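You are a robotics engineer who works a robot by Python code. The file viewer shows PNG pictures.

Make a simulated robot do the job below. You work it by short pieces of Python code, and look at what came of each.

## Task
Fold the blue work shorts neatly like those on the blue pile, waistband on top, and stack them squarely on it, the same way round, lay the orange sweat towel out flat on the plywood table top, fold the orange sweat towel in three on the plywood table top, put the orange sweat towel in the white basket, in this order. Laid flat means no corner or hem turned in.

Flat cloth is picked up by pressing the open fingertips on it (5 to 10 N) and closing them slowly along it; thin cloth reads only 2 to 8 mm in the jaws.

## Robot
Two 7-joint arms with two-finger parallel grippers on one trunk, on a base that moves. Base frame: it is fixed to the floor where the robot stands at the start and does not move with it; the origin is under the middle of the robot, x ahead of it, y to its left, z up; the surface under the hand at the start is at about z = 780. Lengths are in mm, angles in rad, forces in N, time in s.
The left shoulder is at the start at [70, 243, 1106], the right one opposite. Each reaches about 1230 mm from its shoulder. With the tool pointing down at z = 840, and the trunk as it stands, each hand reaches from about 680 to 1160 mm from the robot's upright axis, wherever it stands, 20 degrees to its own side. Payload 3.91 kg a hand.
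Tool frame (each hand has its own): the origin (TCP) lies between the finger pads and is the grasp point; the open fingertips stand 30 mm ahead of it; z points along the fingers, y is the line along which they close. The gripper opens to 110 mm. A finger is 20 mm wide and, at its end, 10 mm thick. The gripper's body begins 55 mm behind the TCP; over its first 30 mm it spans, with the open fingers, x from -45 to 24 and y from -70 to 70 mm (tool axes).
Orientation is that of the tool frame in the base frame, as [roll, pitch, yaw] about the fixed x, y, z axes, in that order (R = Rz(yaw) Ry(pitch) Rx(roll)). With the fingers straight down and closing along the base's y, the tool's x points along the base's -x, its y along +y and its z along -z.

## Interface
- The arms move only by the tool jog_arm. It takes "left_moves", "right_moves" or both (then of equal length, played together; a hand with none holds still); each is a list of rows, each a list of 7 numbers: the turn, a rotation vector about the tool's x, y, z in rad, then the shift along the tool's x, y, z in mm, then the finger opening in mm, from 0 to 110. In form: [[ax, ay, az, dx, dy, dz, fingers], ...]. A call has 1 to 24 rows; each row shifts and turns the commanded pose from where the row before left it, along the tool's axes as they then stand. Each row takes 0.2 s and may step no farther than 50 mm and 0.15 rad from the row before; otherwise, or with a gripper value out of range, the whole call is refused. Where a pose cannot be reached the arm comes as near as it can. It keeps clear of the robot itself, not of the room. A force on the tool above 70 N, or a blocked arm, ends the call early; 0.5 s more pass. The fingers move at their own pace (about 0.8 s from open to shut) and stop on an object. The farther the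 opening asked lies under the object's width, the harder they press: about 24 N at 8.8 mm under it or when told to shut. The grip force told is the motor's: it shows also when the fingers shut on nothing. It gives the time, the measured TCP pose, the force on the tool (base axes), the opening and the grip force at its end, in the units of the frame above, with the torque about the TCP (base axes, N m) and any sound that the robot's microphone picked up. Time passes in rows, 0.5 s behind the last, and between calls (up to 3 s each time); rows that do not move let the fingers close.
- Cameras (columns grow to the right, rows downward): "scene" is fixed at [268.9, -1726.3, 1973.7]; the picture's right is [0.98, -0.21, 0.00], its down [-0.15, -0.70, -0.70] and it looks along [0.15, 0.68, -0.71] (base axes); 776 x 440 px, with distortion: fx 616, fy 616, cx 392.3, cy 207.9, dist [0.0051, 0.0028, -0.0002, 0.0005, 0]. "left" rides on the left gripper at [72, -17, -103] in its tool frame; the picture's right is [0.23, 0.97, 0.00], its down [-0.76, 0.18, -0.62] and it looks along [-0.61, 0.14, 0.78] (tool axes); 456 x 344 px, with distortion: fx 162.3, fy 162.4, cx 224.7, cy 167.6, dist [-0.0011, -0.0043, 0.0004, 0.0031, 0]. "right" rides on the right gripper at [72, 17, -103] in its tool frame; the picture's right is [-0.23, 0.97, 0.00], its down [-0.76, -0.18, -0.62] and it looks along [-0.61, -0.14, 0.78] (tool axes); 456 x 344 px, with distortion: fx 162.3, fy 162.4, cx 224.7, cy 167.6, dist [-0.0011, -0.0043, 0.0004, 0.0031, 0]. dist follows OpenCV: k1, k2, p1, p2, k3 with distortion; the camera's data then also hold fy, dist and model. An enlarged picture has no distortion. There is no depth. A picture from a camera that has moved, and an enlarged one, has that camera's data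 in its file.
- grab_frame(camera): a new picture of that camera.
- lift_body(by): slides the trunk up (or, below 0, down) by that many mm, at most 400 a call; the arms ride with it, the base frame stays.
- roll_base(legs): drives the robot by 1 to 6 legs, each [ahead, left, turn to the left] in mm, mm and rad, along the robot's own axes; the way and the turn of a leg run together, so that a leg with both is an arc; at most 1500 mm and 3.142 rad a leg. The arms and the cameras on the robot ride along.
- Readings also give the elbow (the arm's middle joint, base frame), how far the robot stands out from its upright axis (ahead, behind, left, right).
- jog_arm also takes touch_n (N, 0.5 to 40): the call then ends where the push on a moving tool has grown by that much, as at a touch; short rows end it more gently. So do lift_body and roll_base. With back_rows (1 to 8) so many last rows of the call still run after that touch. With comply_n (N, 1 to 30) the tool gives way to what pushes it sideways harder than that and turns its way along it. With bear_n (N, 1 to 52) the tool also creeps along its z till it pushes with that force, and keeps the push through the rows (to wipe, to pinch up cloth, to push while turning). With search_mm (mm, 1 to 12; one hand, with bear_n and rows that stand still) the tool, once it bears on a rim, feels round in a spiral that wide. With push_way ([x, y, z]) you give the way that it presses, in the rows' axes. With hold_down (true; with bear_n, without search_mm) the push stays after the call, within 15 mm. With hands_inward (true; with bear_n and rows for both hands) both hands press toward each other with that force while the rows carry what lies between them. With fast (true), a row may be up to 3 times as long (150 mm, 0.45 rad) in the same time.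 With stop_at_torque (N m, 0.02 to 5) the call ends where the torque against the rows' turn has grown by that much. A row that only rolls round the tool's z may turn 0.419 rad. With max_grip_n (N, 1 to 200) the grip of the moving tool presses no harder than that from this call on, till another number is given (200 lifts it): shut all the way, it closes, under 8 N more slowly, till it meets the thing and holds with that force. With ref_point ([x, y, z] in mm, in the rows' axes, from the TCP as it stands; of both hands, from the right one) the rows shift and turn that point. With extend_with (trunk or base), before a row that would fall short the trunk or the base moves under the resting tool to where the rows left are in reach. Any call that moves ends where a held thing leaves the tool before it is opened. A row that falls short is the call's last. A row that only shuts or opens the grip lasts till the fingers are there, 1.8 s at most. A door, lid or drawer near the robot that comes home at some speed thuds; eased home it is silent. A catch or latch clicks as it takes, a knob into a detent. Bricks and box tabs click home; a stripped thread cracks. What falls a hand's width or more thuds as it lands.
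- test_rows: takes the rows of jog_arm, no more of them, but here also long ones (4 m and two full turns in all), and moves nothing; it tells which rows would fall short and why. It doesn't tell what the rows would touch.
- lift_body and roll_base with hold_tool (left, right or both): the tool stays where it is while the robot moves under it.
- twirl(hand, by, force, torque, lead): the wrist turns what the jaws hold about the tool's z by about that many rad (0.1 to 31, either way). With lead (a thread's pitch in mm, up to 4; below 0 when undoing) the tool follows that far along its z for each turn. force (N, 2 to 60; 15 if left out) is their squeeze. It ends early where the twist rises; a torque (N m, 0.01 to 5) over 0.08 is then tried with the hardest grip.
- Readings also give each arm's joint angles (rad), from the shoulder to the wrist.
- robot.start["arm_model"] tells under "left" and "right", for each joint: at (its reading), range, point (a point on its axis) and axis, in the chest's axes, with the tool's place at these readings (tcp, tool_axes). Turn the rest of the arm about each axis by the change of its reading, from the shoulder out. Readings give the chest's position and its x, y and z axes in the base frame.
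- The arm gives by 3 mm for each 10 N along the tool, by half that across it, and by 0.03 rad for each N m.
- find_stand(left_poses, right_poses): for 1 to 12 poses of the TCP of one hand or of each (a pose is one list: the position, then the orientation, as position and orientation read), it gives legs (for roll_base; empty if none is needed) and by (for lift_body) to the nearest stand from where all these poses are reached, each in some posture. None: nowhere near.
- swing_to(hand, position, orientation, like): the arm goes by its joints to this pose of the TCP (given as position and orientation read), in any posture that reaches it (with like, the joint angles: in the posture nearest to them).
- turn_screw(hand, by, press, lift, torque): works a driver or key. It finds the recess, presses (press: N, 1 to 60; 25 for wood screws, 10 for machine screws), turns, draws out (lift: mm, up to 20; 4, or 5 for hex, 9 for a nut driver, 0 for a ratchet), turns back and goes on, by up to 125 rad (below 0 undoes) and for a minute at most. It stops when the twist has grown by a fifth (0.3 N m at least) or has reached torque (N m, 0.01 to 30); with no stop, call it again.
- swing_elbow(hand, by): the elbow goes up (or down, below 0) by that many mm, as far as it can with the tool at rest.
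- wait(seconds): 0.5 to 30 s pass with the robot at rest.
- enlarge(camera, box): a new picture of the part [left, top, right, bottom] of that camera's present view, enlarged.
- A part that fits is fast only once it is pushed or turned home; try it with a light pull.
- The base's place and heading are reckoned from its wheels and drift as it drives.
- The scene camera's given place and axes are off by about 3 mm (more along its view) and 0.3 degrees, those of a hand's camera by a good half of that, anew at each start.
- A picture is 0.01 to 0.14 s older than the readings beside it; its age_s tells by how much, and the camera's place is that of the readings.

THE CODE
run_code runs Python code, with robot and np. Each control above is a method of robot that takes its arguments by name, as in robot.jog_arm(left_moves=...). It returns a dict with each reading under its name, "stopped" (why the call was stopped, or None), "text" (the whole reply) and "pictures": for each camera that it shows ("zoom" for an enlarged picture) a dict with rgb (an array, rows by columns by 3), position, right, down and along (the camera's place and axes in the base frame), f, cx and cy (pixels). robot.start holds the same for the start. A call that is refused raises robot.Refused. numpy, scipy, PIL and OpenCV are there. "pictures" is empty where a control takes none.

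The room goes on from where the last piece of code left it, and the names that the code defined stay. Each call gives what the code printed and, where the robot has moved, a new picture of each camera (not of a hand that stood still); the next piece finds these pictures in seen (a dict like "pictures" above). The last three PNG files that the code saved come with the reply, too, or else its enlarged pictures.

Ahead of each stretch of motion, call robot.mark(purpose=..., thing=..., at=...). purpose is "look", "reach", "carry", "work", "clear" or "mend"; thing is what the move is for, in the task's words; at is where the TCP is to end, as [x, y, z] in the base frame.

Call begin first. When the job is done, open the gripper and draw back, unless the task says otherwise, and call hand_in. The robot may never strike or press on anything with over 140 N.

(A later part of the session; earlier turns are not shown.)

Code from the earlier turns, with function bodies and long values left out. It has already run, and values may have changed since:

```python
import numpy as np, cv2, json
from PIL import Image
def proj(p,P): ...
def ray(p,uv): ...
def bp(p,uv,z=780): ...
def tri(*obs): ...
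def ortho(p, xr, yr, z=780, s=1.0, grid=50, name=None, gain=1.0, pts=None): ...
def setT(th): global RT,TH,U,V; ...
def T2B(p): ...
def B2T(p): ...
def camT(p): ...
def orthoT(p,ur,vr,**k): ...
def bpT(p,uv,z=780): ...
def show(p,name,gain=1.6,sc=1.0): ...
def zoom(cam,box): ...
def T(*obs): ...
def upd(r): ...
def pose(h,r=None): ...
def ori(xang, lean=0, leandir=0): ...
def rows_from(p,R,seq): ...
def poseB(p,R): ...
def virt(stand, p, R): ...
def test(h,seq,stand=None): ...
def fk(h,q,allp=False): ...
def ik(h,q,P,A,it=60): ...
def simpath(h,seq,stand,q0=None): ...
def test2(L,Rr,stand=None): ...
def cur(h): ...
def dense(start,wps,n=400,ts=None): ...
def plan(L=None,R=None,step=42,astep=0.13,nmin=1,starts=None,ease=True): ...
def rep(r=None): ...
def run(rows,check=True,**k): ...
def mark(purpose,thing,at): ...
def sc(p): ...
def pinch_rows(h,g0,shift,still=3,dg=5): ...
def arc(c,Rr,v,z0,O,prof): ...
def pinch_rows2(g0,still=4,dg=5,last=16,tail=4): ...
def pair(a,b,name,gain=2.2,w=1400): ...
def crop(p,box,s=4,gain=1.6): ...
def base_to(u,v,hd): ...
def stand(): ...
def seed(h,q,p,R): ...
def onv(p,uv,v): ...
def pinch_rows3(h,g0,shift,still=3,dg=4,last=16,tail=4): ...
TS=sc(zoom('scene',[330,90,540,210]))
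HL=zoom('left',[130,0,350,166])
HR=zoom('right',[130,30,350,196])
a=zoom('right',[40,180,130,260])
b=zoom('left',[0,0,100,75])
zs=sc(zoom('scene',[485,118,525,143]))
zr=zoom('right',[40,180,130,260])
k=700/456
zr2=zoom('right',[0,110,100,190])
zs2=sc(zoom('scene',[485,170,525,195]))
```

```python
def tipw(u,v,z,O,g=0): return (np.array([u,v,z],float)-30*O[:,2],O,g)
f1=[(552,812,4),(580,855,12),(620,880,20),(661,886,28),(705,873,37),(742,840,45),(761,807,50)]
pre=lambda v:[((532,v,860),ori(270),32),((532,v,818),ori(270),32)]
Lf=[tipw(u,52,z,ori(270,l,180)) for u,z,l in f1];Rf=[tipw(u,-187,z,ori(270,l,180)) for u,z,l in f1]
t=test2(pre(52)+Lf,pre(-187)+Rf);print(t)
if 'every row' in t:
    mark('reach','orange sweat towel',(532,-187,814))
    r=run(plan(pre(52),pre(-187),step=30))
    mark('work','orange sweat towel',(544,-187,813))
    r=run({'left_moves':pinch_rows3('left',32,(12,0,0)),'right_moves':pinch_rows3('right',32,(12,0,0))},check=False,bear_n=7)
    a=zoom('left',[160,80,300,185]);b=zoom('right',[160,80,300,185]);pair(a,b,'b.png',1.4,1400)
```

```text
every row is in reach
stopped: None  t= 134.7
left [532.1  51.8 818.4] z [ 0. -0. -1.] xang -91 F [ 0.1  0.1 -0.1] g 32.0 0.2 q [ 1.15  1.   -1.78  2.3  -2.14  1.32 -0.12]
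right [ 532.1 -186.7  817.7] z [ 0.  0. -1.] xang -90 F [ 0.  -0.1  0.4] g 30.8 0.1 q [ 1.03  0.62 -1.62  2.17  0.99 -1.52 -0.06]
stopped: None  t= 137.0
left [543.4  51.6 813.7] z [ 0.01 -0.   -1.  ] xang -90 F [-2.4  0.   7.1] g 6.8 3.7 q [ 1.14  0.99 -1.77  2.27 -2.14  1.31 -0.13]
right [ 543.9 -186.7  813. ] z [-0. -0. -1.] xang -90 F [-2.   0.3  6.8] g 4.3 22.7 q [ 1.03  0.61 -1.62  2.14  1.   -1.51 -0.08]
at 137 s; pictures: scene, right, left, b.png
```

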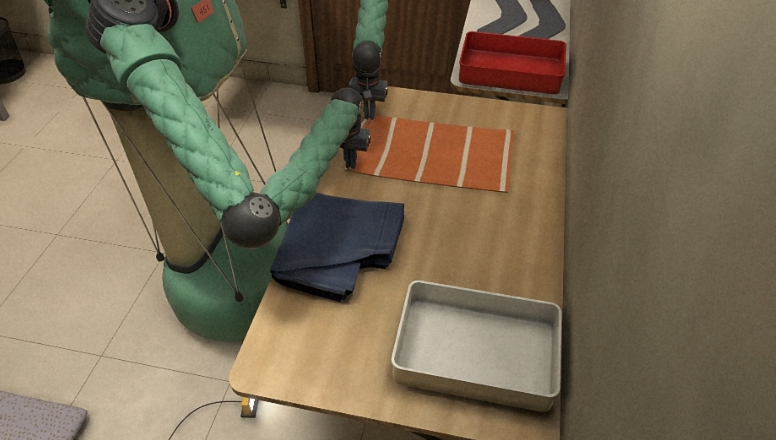

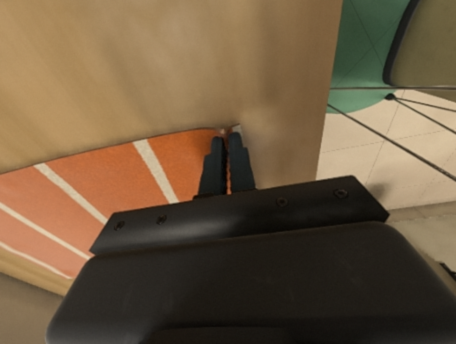

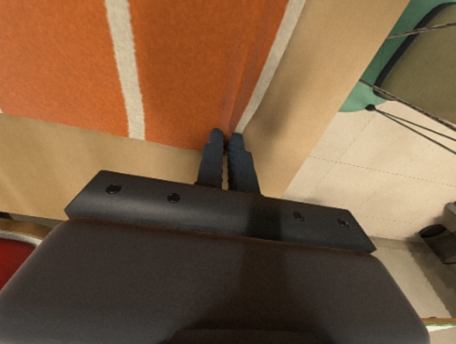

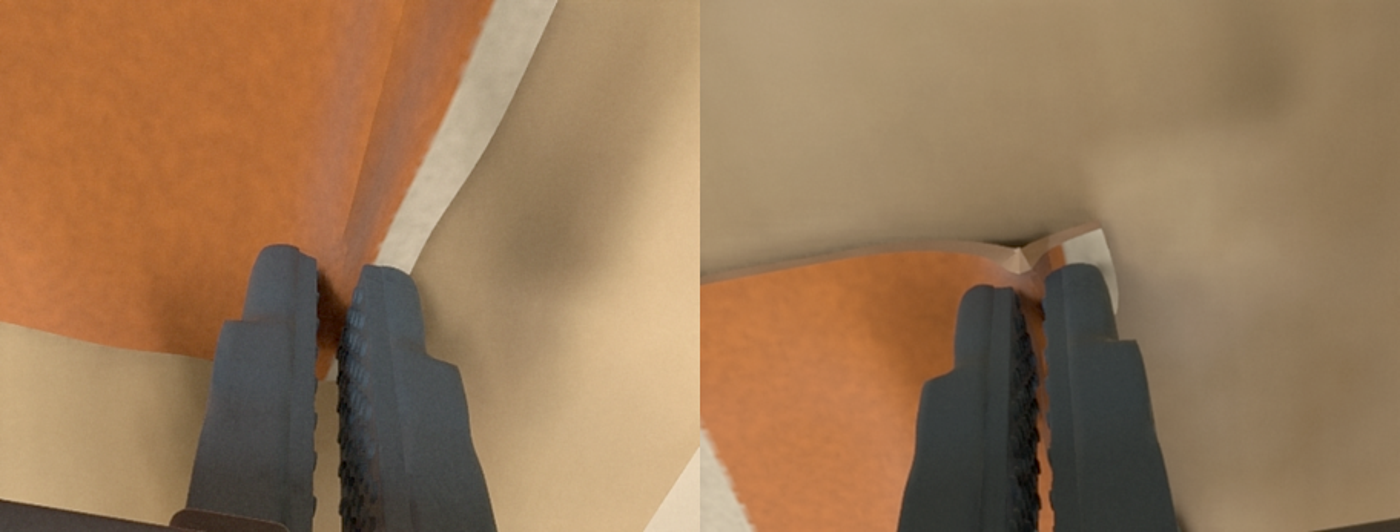

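```python
mark('work','orange sweat towel',Rf[-1][0])
r=run(plan(Lf,Rf,step=24,astep=0.09))
TS=sc(zoom('scene',[350,90,540,210]));show(TS,'a.png',1.4,1.9)
a=zoom('left',[110,20,370,215]);b=zoom('right',[110,20,370,215]);pair(a,b,'b.png',1.4,1400)
```

```text
stopped: None  t= 141.1
left [784.5  53.1 824.1] z [-0.76 -0.   -0.64] xang -90 F [-0.2  1.1 -2.5] g 2.7 24.0 q [ 1.23  0.62 -1.66  1.31 -1.18  1.84 -0.78]
right [ 783.9 -188.2  824.8] z [-0.76 -0.   -0.65] xang -90 F [0.3 0.7 1.2] g 4.1 22.1 q [ 1.23  0.28 -1.66  1.15  1.97 -1.85 -0.73]
at 141 s; pictures: scene, right, left, a.png, b.png
```

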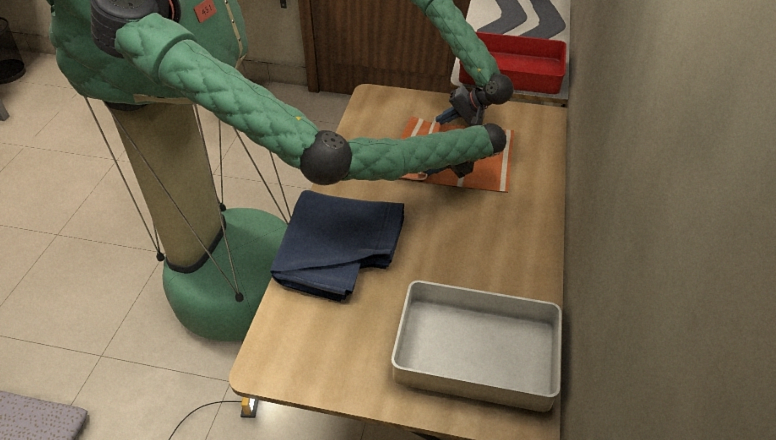

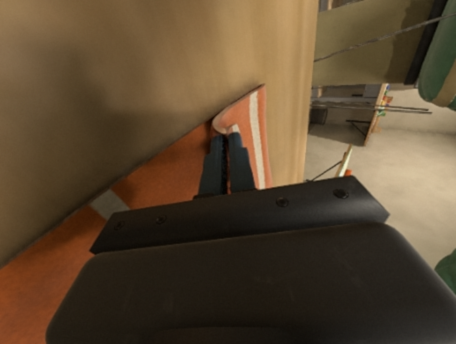

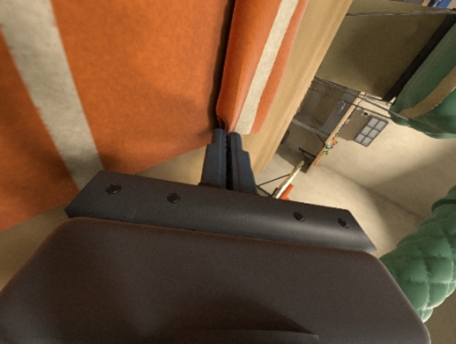

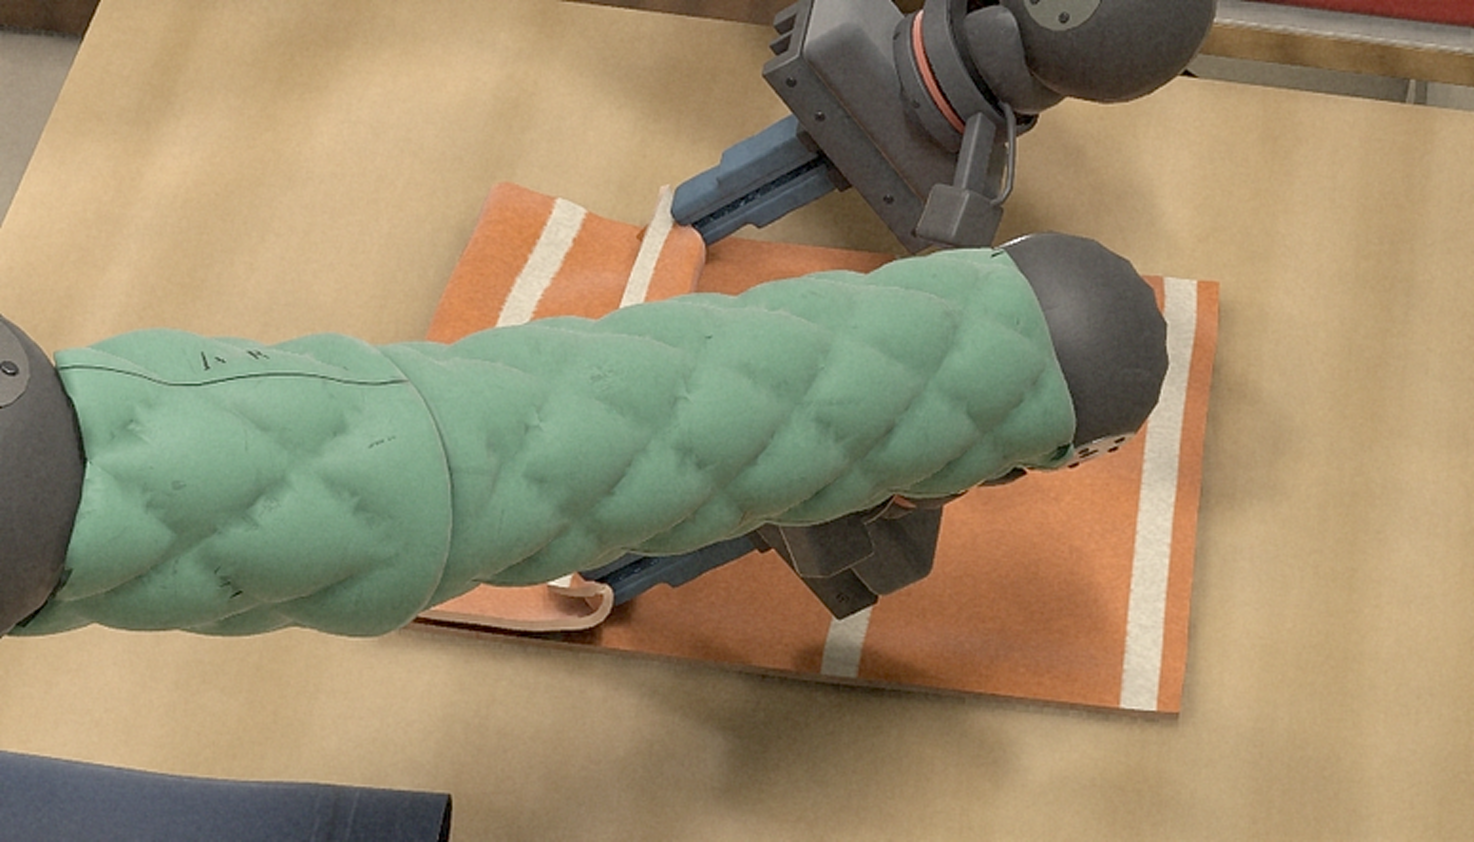

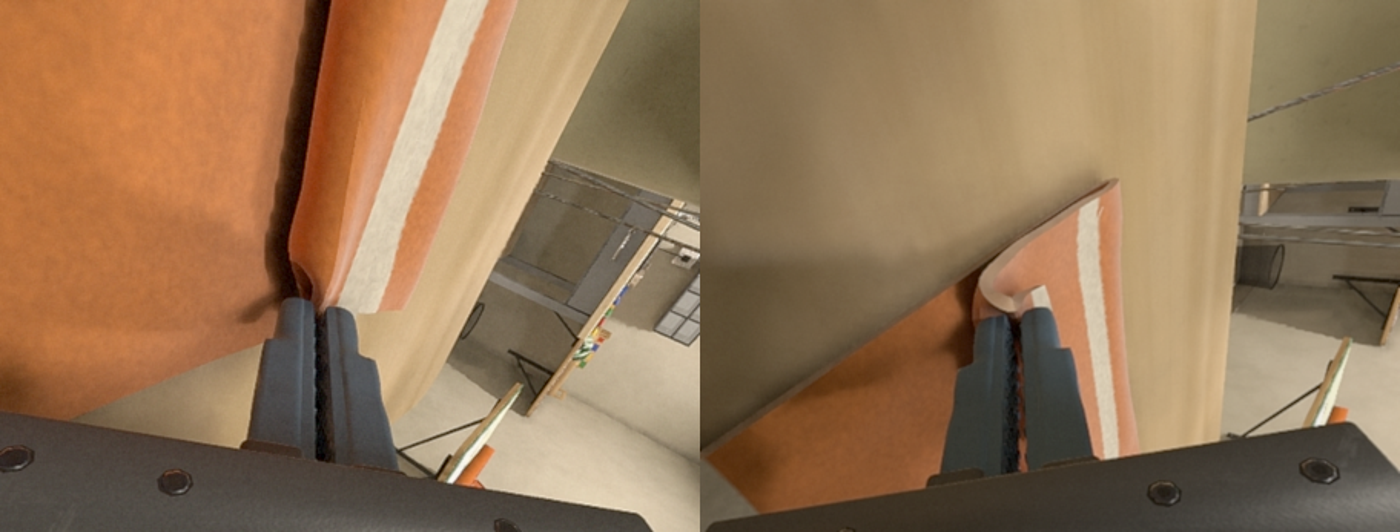

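```python
print('fold left end',bpT(TS,(497/1.9,184/1.9),797).round(),'stripe',bpT(TS,(570/1.9,203/1.9),792).round(),'curl',bpT(TS,(612/1.9,605/1.9),800).round())
```

```text
fold left end [675.  68. 797.] stripe [708.  67. 792.] curl [ 771. -199.  800.]
at 141 s; pictures: none, as the robot has not moved
```

```python
def away(v): return [tipw(762,v,808,ori(270,50,180),14),tipw(766,v,811,ori(270,50,180),24),tipw(800,v,826,ori(270,46,180),30),tipw(865,v,855,ori(270,28,180),32),((950,v+4,900),ori(270,3,180),32)]
mark('clear','orange sweat towel',(950,-183,900))
r=run(plan(away(52),away(-187),step=26,astep=0.1))
TS=sc(zoom('scene',[350,90,540,210]));show(TS,'a.png',1.4,1.9)
```

```text
stopped: None  t= 144.5
left [950.7  55.3 898.8] z [-0.06 -0.   -1.  ] xang -90 F [-0.1  0.4 -0.4] g 30.1 0.0 q [ 1.4   0.65 -1.67  1.37 -1.63  1.38 -0.78]
right [ 950.1 -183.5  899.3] z [-0.05 -0.   -1.  ] xang -90 F [-0.1  0.1  0.4] g 30.2 0.0 q [ 1.41  0.29 -1.69  1.2   1.52 -1.39 -0.72]
at 145 s; pictures: scene, right, left, a.png
```

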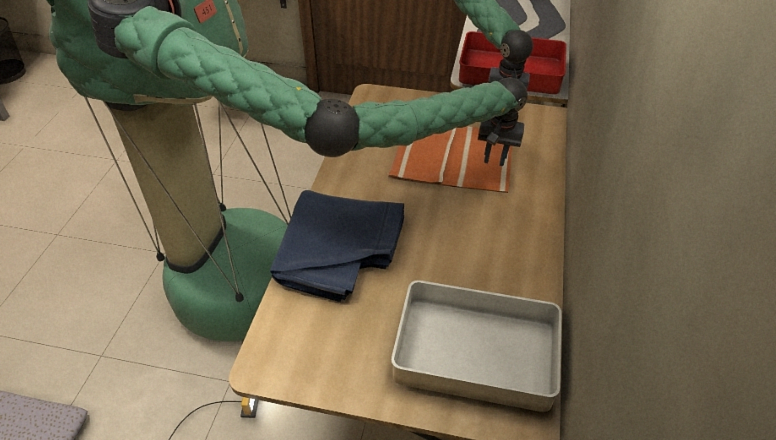

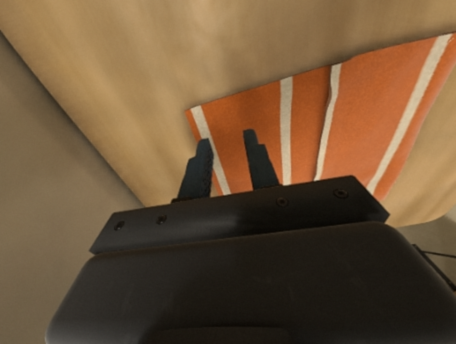

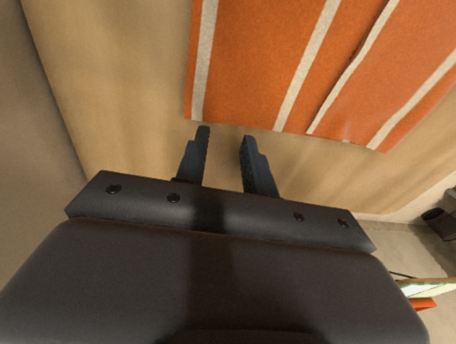

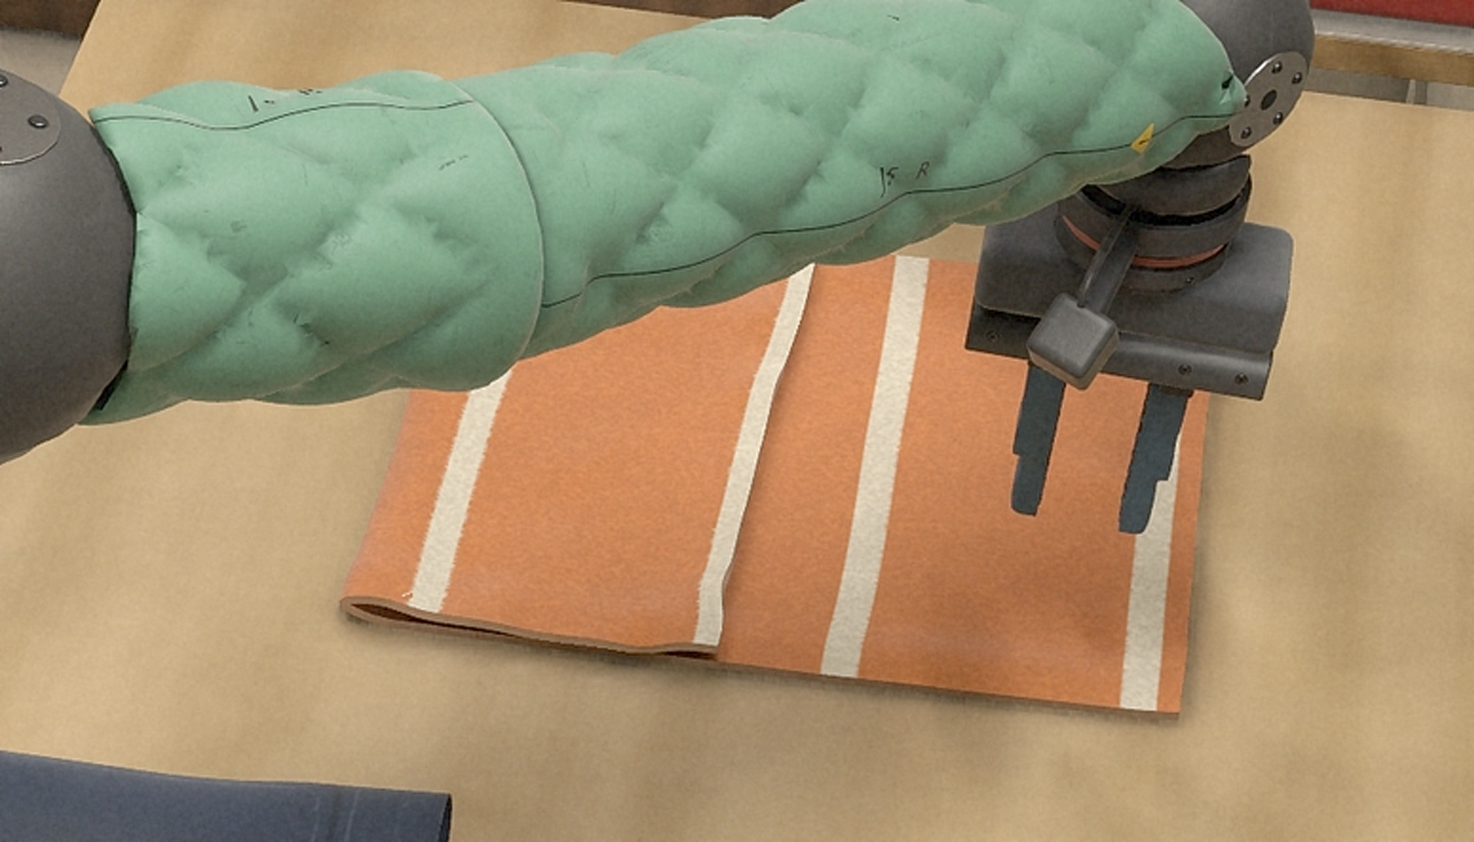

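```python
HL=zoom('left',[160,0,440,210]);HR=zoom('right',[160,20,456,240])
a=orthoT(HL,(650,1040),(-30,110),z=786,s=3.5,grid=20,gain=1.3)
b=orthoT(HR,(650,1040),(-240,-100),z=786,s=3.5,grid=20,gain=1.3)
Image.fromarray(np.vstack([a,b])).save('a.png')
print(bpT(TS,(340/1.9,603/1.9),791).round(),bpT(TS,(718/1.9,647/1.9),792).round())
```

```text
[ 662. -210.  791.] [ 816. -206.  792.]
at 145 s; pictures: a.png
```

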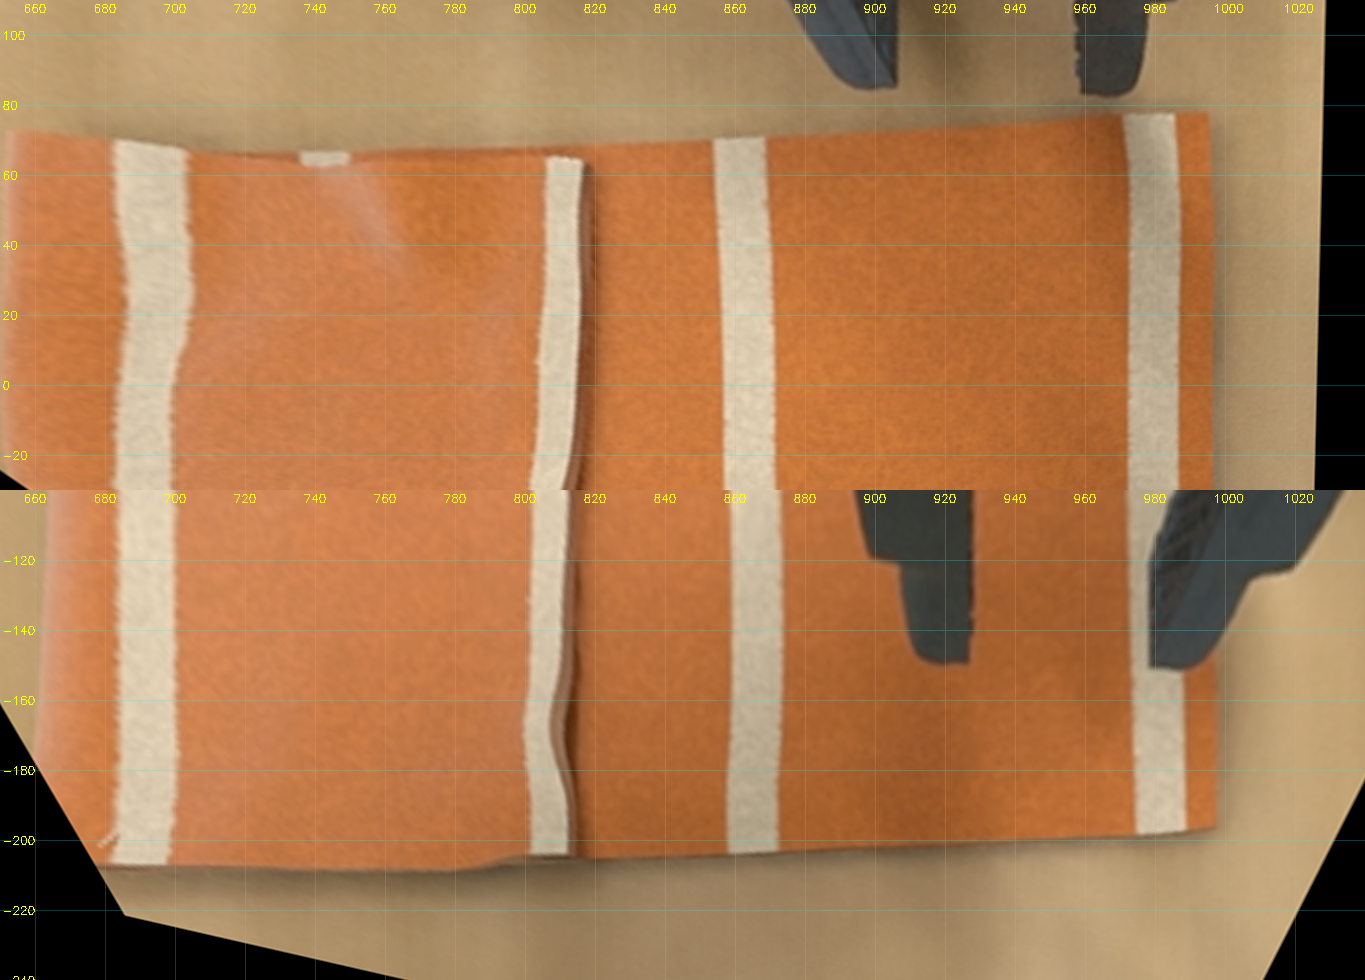

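```python
f2=[(954,0,812,5),(930,-1,855,14),(885,-3,884,24),(835,-5,892,33),(790,-7,878,43),(750,-8,845,52),(730,-8,814,58)]
pre=lambda v:[((970,v,855),ori(270),32),((972,v,818),ori(270),32)]
Lf=[tipw(u,59+d,z,ori(270,l,0)) for u,d,z,l in f2];Rf=[tipw(u,-181+d,z,ori(270,l,0)) for u,d,z,l in f2]
t=test2(pre(59)+Lf,pre(-181)+Rf);print(t)
if 'every row' in t:
    mark('reach','orange sweat towel',(972,-181,814))
    r=run(plan(pre(59),pre(-181),step=30))
    mark('work','orange sweat towel',(960,-181,813))
    r=run({'left_moves':pinch_rows3('left',32,(-12,0,0)),'right_moves':pinch_rows3('right',32,(-12,0,0))},check=False,bear_n=7)
    a=zoom('left',[160,80,300,185]);b=zoom('right',[160,80,300,185]);pair(a,b,'b.png',1.4,1400)
```

```text
left hand would fall short: row 8, 9 (row 8: joint 5 at its end (1 is at the shoulder); short by 34.0 mm and 0.087 rad; another posture of the arm reaches the last pose;
at 145 s; pictures: scene
```

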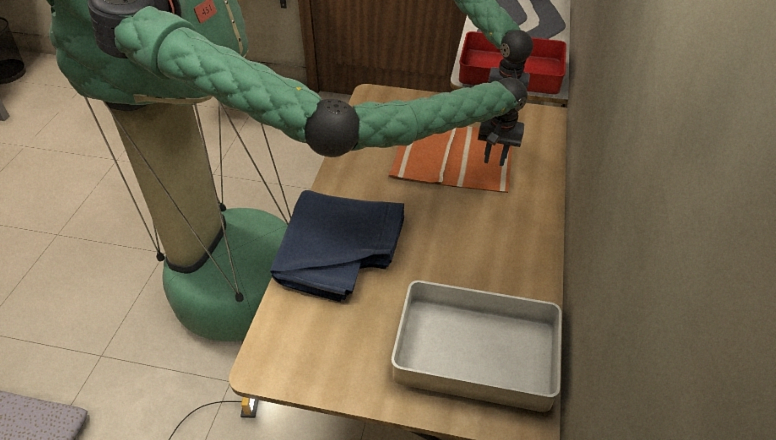

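```python
ok=None
for lm in (52,48,44,40):
    Lf=[tipw(u,59+d,z,ori(270,l*lm/58,0)) for u,d,z,l in f2];Rf=[tipw(u,-181+d,z,ori(270,l*lm/58,0)) for u,d,z,l in f2]
    t=test2(pre(59)+Lf,pre(-181)+Rf);print(lm,t)
    if 'every row' in t: ok=lm;break
simpath('left',pre(59)+Lf,(*stand(),190))
```

```text
52 left hand would fall short: row 8, 9 (row 8: joint 5 at its end (1 is at the shoulder); short by 9.0 mm and 0.017 rad; another posture of the arm reaches the last pose; w
48 left hand would fall short: row 9 (row 9: joint 5 at its end (1 is at the shoulder); short by 30.0 mm and 0.07 rad; another posture of the arm reaches the last pose; with
44 left hand would fall short: row 9 (row 9: joint 5 at its end (1 is at the shoulder); short by 10.0 mm and 0.017 rad; another posture of the arm reaches the last pose; wit
40 every row is in reach
left [970  59 855] [ 1.34  0.61 -1.69  1.26 -1.68  1.29 -0.83] err 0.000 elbow [ 593.  356. 1188.]
left [972  59 818] [ 1.31  0.59 -1.69  1.21 -1.69  1.25 -0.85] err 0.000 elbow [ 594.  345. 1169.]
left [952.  59. 842.] [ 1.33  0.65 -1.7   1.34 -1.75  1.23 -0.76] err 0.000 elbow [ 582.  373. 1184.]
left [925.  58. 885.] [ 1.37  0.73 -1.71  1.53 -1.85  1.2  -0.63] err 0.000 elbow [ 564.  410. 1207.]
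left [876.  56. 913.] [ 1.39  0.81 -1.72  1.74 -2.    1.19 -0.47] err 0.000 elbow [ 538.  448. 1221.]
left [823.  54. 920.] [ 1.38  0.88 -1.73  1.92 -2.18  1.18 -0.32] err 0.000 elbow [ 513.  477. 1221.]
left [775.  52. 904.] [ 1.33  0.93 -1.76  2.05 -2.4   1.19 -0.16] err 0.000 elbow [ 492.  495. 1206.]
left [732.  51. 869.] [ 1.25  0.95 -1.79  2.13 -2.65  1.2  -0.02] err 0.000 elbow [ 475.  503. 1180.]
left [711.  51. 837.] [ 1.18  0.95 -1.82  2.15 -2.83  1.2   0.06] err 0.000 elbow [ 466.  504. 1157.]
at 145 s; pictures: scene
```

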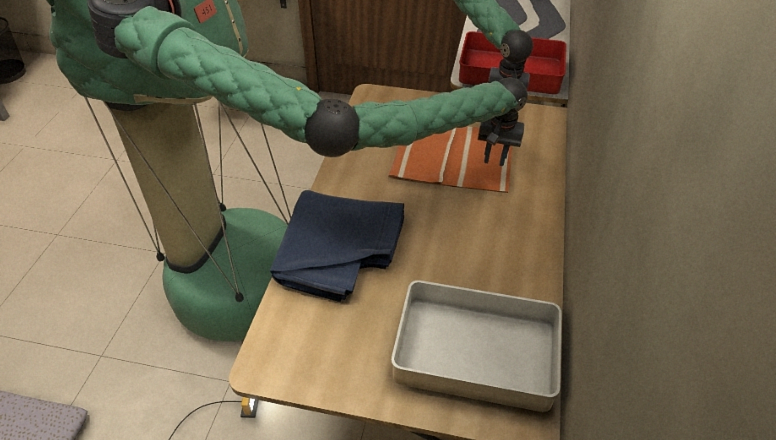

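```python
lm=55
Lf=[tipw(u,59+d,z,ori(270,l*lm/58,0)) for u,d,z,l in f2];Rf=[tipw(u,-181+d,z,ori(270,l*lm/58,0)) for u,d,z,l in f2]
s=stand()
for lift in (-100,-150,-200):
    print(lift,test2(pre(59)+Lf,pre(-181)+Rf,(*s,lift)))
simpath('left',(pre(59)+Lf)[1::3]+[Lf[-1]],(*s,40));simpath('right',(pre(-181)+Rf)[1::3]+[Rf[-1]],(*s,40))
```

```text
-100 left hand would fall short: row 9 (row 9: joint 5 at its end (1 is at the shoulder); short by 32.0 mm and 0.087 rad; another posture of the arm reaches the last pose; wit
-150 left hand would fall short: row 9 (row 9: joint 5 at its end (1 is at the shoulder); short by 15.0 mm and 0.035 rad; another posture of the arm reaches the last pose; wit
-200 every row is in reach
left [972  59 818] [ 1.45  0.65 -1.65  1.34 -1.63  1.41 -0.8 ] err 0.000 elbow [ 592.  374. 1091.]
left [873.  56. 912.] [ 1.55  0.87 -1.66  1.86 -1.97  1.3  -0.45] err 0.000 elbow [ 524.  471. 1133.]
left [727.  51. 865.] [ 1.4   1.02 -1.75  2.31 -2.74  1.32  0.02] err 0.000 elbow [ 461.  527. 1084.]
left [705.  51. 831.] [ 1.6   0.96 -2.12  2.34 -2.86  1.31  0.29] err 0.093 elbow [ 489.  507. 1137.]
right [ 972 -181  818] [ 1.46  0.27 -1.66  1.15  1.53 -1.41 -0.74] err 0.000 elbow [ 611. -519. 1087.]
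right [ 873. -184.  912.] [ 1.58  0.48 -1.7   1.72  1.19 -1.3  -0.32] err 0.000 elbow [ 573. -626. 1151.]
right [ 727. -189.  865.] [ 1.5   0.58 -1.85  2.18  0.47 -1.42  0.17] err 0.000 elbow [ 543. -673. 1108.]
right [ 705. -189.  831.] [ 1.44  0.57 -1.9   2.2   0.28 -1.47  0.24] err 0.000 elbow [ 542. -670. 1079.]
at 145 s; pictures: scene
```

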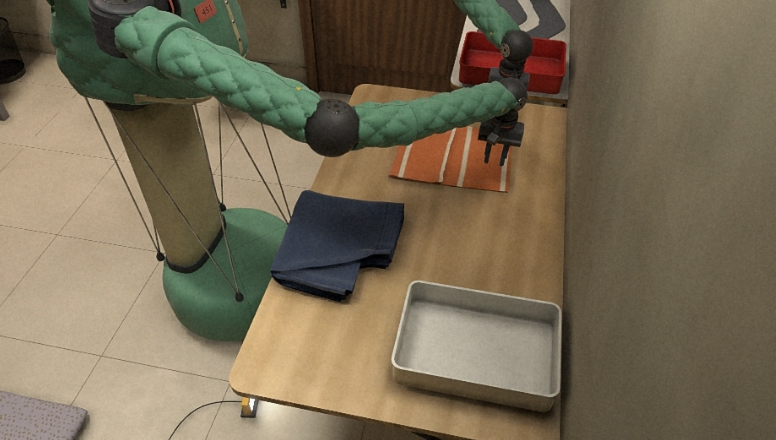

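```python
f2=[(954,0,812,5),(930,-1,855,14),(885,-3,884,24),(835,-5,892,33),(790,-7,878,43),(752,-8,845,52),(733,-8,814,58)]
Lf=[tipw(u,59+d,z,ori(270,l*39/58,0)) for u,d,z,l in f2];Rf=[tipw(u,-181+d,z,ori(270,l*44/58,0)) for u,d,z,l in f2]
t=test2(pre(59)+Lf,pre(-181)+Rf);print(t)
if 'every row' in t:
    mark('reach','orange sweat towel',(972,-181,814))
    r=run(plan(pre(59),pre(-181),step=30))
    mark('work','orange sweat towel',(960,-181,813))
    r=run({'left_moves':pinch_rows3('left',32,(-12,0,0)),'right_moves':pinch_rows3('right',32,(-12,0,0))},check=False,bear_n=7)
    a=zoom('left',[160,80,300,185]);b=zoom('right',[160,80,300,185]);pair(a,b,'b.png',1.4,1400)
```

```text
every row is in reach
stopped: None  t= 146.0
left [971.4  59.8 818.4] z [ 0.    0.01 -1.  ] xang -90 F [0.1 0.3 0.1] g 30.1 0.1 q [ 1.33  0.6  -1.71  1.26 -1.7   1.25 -0.82]
right [ 972.2 -180.6  818.2] z [-0.01 -0.   -1.  ] xang -90 F [ 0.  -0.1  0.4] g 30.2 0.1 q [ 1.33  0.23 -1.72  1.06  1.46 -1.28 -0.78]
stopped: None  t= 148.7
left [960.  58. 814.] z [ 0.01  0.   -1.  ] xang -90 F [ 1.6 -0.8  7. ] g 3.4 23.4 q [ 1.32  0.61 -1.71  1.29 -1.71  1.24 -0.79]
right [ 960.7 -180.6  812.2] z [-0.  0. -1.] xang -90 F [2.2 1.  6.3] g 3.8 18.8 q [ 1.32  0.25 -1.72  1.09  1.44 -1.27 -0.74]
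at 149 s; pictures: scene, right, left, b.png
```

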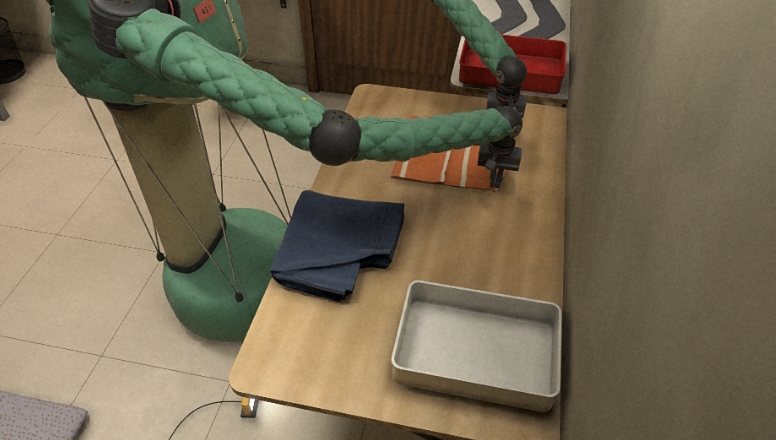

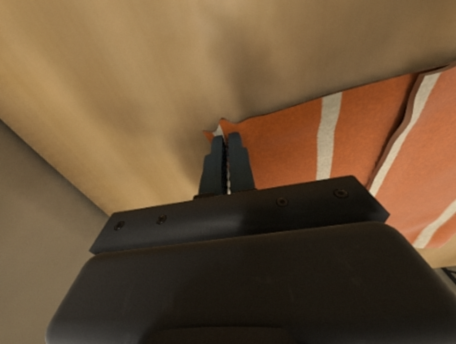

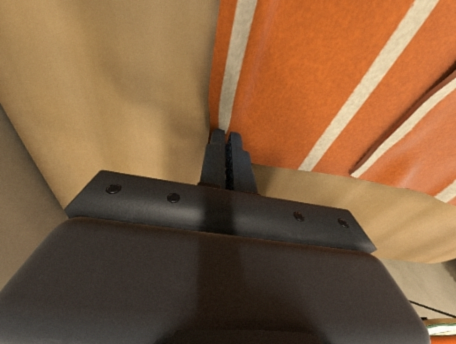

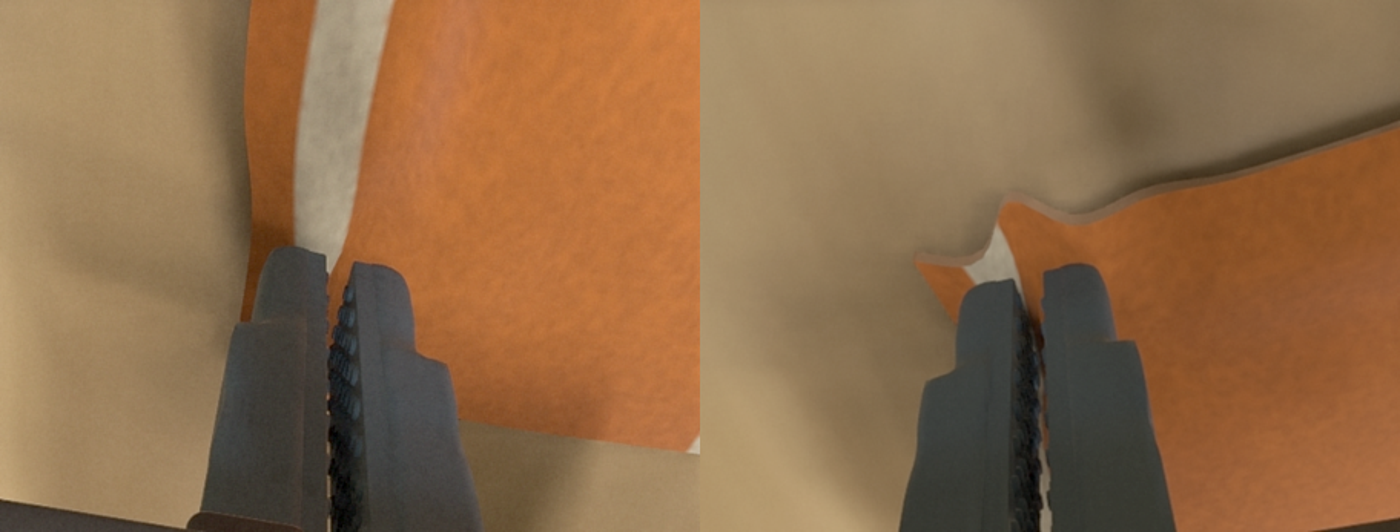

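```python
mark('work','orange sweat towel',Rf[-1][0])
r=run(plan(Lf,Rf,step=24,astep=0.09))
TS=sc(zoom('scene',[350,90,540,210]));show(TS,'a.png',1.4,1.9)
a=zoom('left',[60,0,370,215]);b=zoom('right',[60,0,370,215]);pair(a,b,'b.png',1.4,1400)
```

```text
stopped: None  t= 152.3
left [713.1  53.  836. ] z [ 0.62 -0.01 -0.78] xang -90 F [ 0.8 -2.6  2.6] g 3.2 24.9 q [ 1.2   0.95 -1.82  2.15 -2.8   1.2   0.05]
right [ 710.7 -189.1  833.3] z [ 0.69  0.   -0.72] xang -90 F [-0.1  3.6 -0.3] g 3.4 17.8 q [ 1.28  0.55 -1.93  2.04  0.3  -1.32  0.21]
at 152 s; pictures: scene, right, left, a.png, b.png
```

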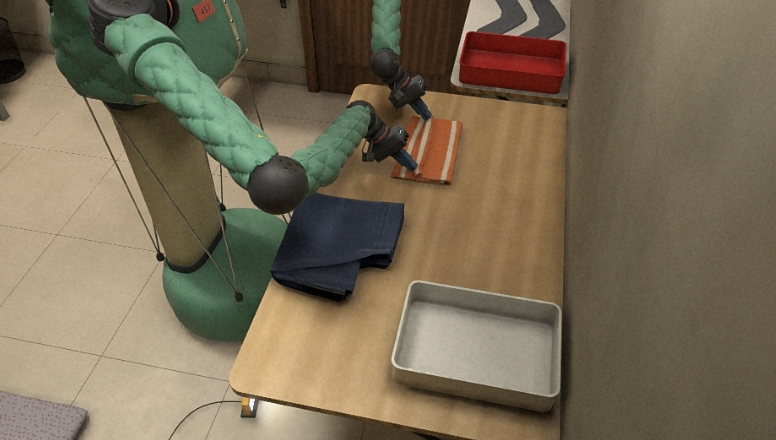

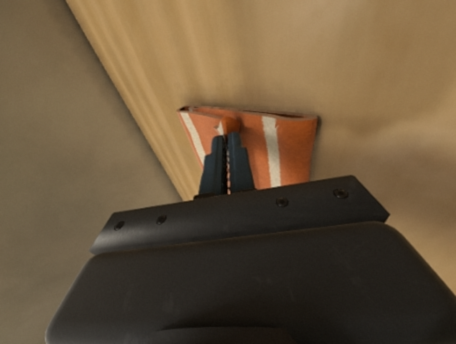

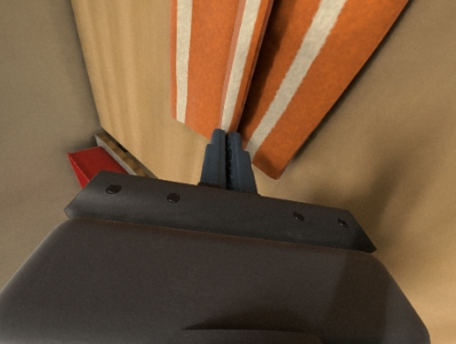

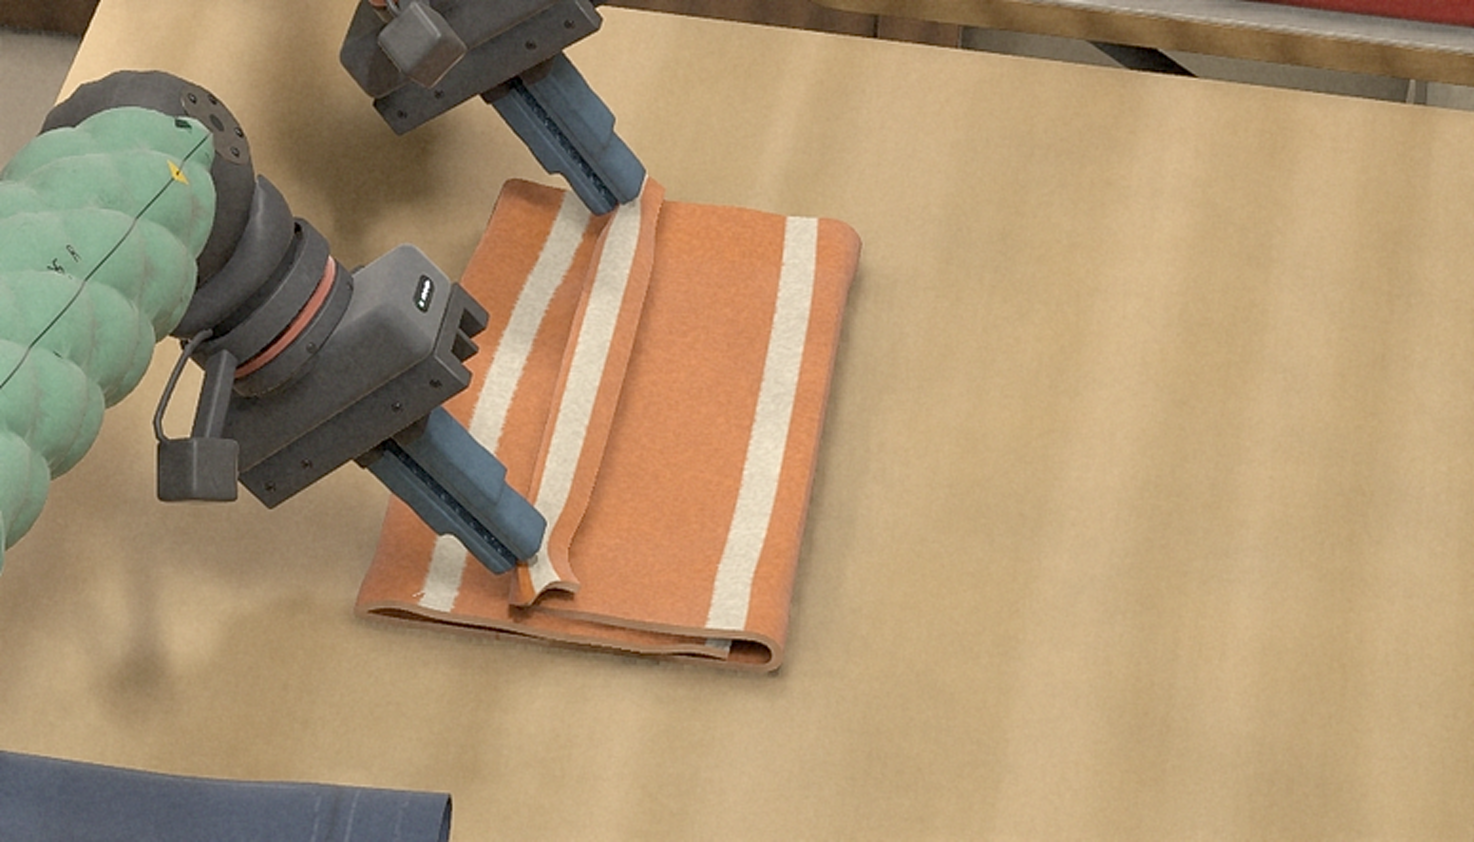

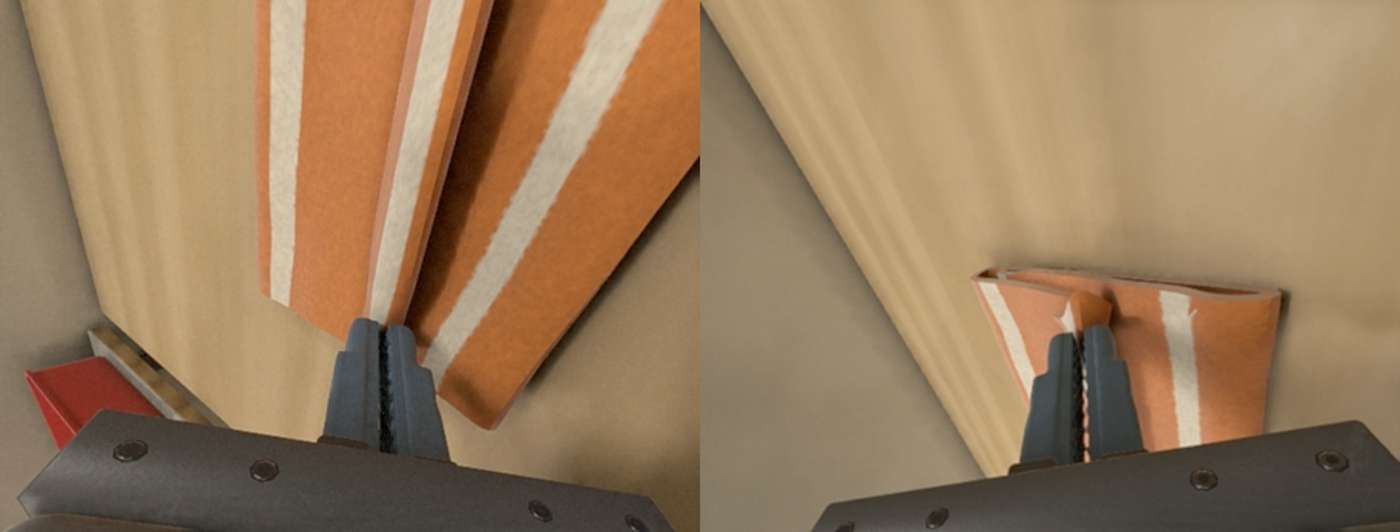

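```python
for n,uv,z in [('fold2 R',(783,655),792),('fold2 L',(861,240),795),('s3 R',(727,629),800),('s3 L',(802,217),800),('fold1 R',(357,608),790),('fold1 L',(503,185),797),('inner edge R',(729,651),790)]:
    print(n,bpT(TS,np.array(uv)/1.9,z).round())
```

```text
fold2 R [ 842. -205.  792.]
fold2 L [839.  63. 795.]
s3 R [ 818. -203.  800.]
s3 L [812.  68. 800.]
fold1 R [ 669. -210.  790.]
fold1 L [678.  68. 797.]
inner edge R [ 820. -205.  790.]
at 152 s; pictures: none, as the robot has not moved
```

```python
def away(v,l): return [tipw(729,v,813,ori(270,l,0),0),tipw(727,v,814,ori(270,l,0),14),tipw(722,v,817,ori(270,l-1,0),24),tipw(690,v,838,ori(270,l-10,0),34),tipw(672,v,868,ori(270,14,0),46),((690,v,915),ori(270,2,0),52)]
mark('clear','orange sweat towel',(690,-187,915))
r=run(plan(away(51,38),away(-187,43),step=20,astep=0.1))
TS=sc(zoom('scene',[370,100,490,200]));show(TS,'a.png',1.4,1.9)
S1=sc(robot.grab_frame(camera='scene')['pictures']['scene'])
for n,uv in [('lamp',(248,410)),('cable',(205,403)),('cable2',(170,438)),('mat',(85,410))]: print(n,bpT(S1,uv,0).round())
ZB=sc(zoom('scene',[380,270,580,420]));show(ZB,'b.png',1.2,1.6)
```

```text
stopped: None  t= 155.2
left [690.5  50.6 913.1] z [ 0.04  0.01 -1.  ] xang -90 F [ 0.3  0.1 -0.1] g 50.2 0.1 q [ 1.38  0.94 -1.74  2.09 -1.88  1.35 -0.3 ]
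right [ 690.6 -187.   914.6] z [ 0.03 -0.   -1.  ] xang -90 F [-0.2  0.1  0.1] g 52.0 0.0 q [ 1.41  0.56 -1.75  1.96  1.3  -1.37 -0.18]
lamp [ 257. -612.    0.]
cable [ 104. -617.    0.]
cable2 [  42. -755.    0.]
mat [-284. -723.   -0.]
at 155 s; pictures: scene, right, left, a.png, b.png
```

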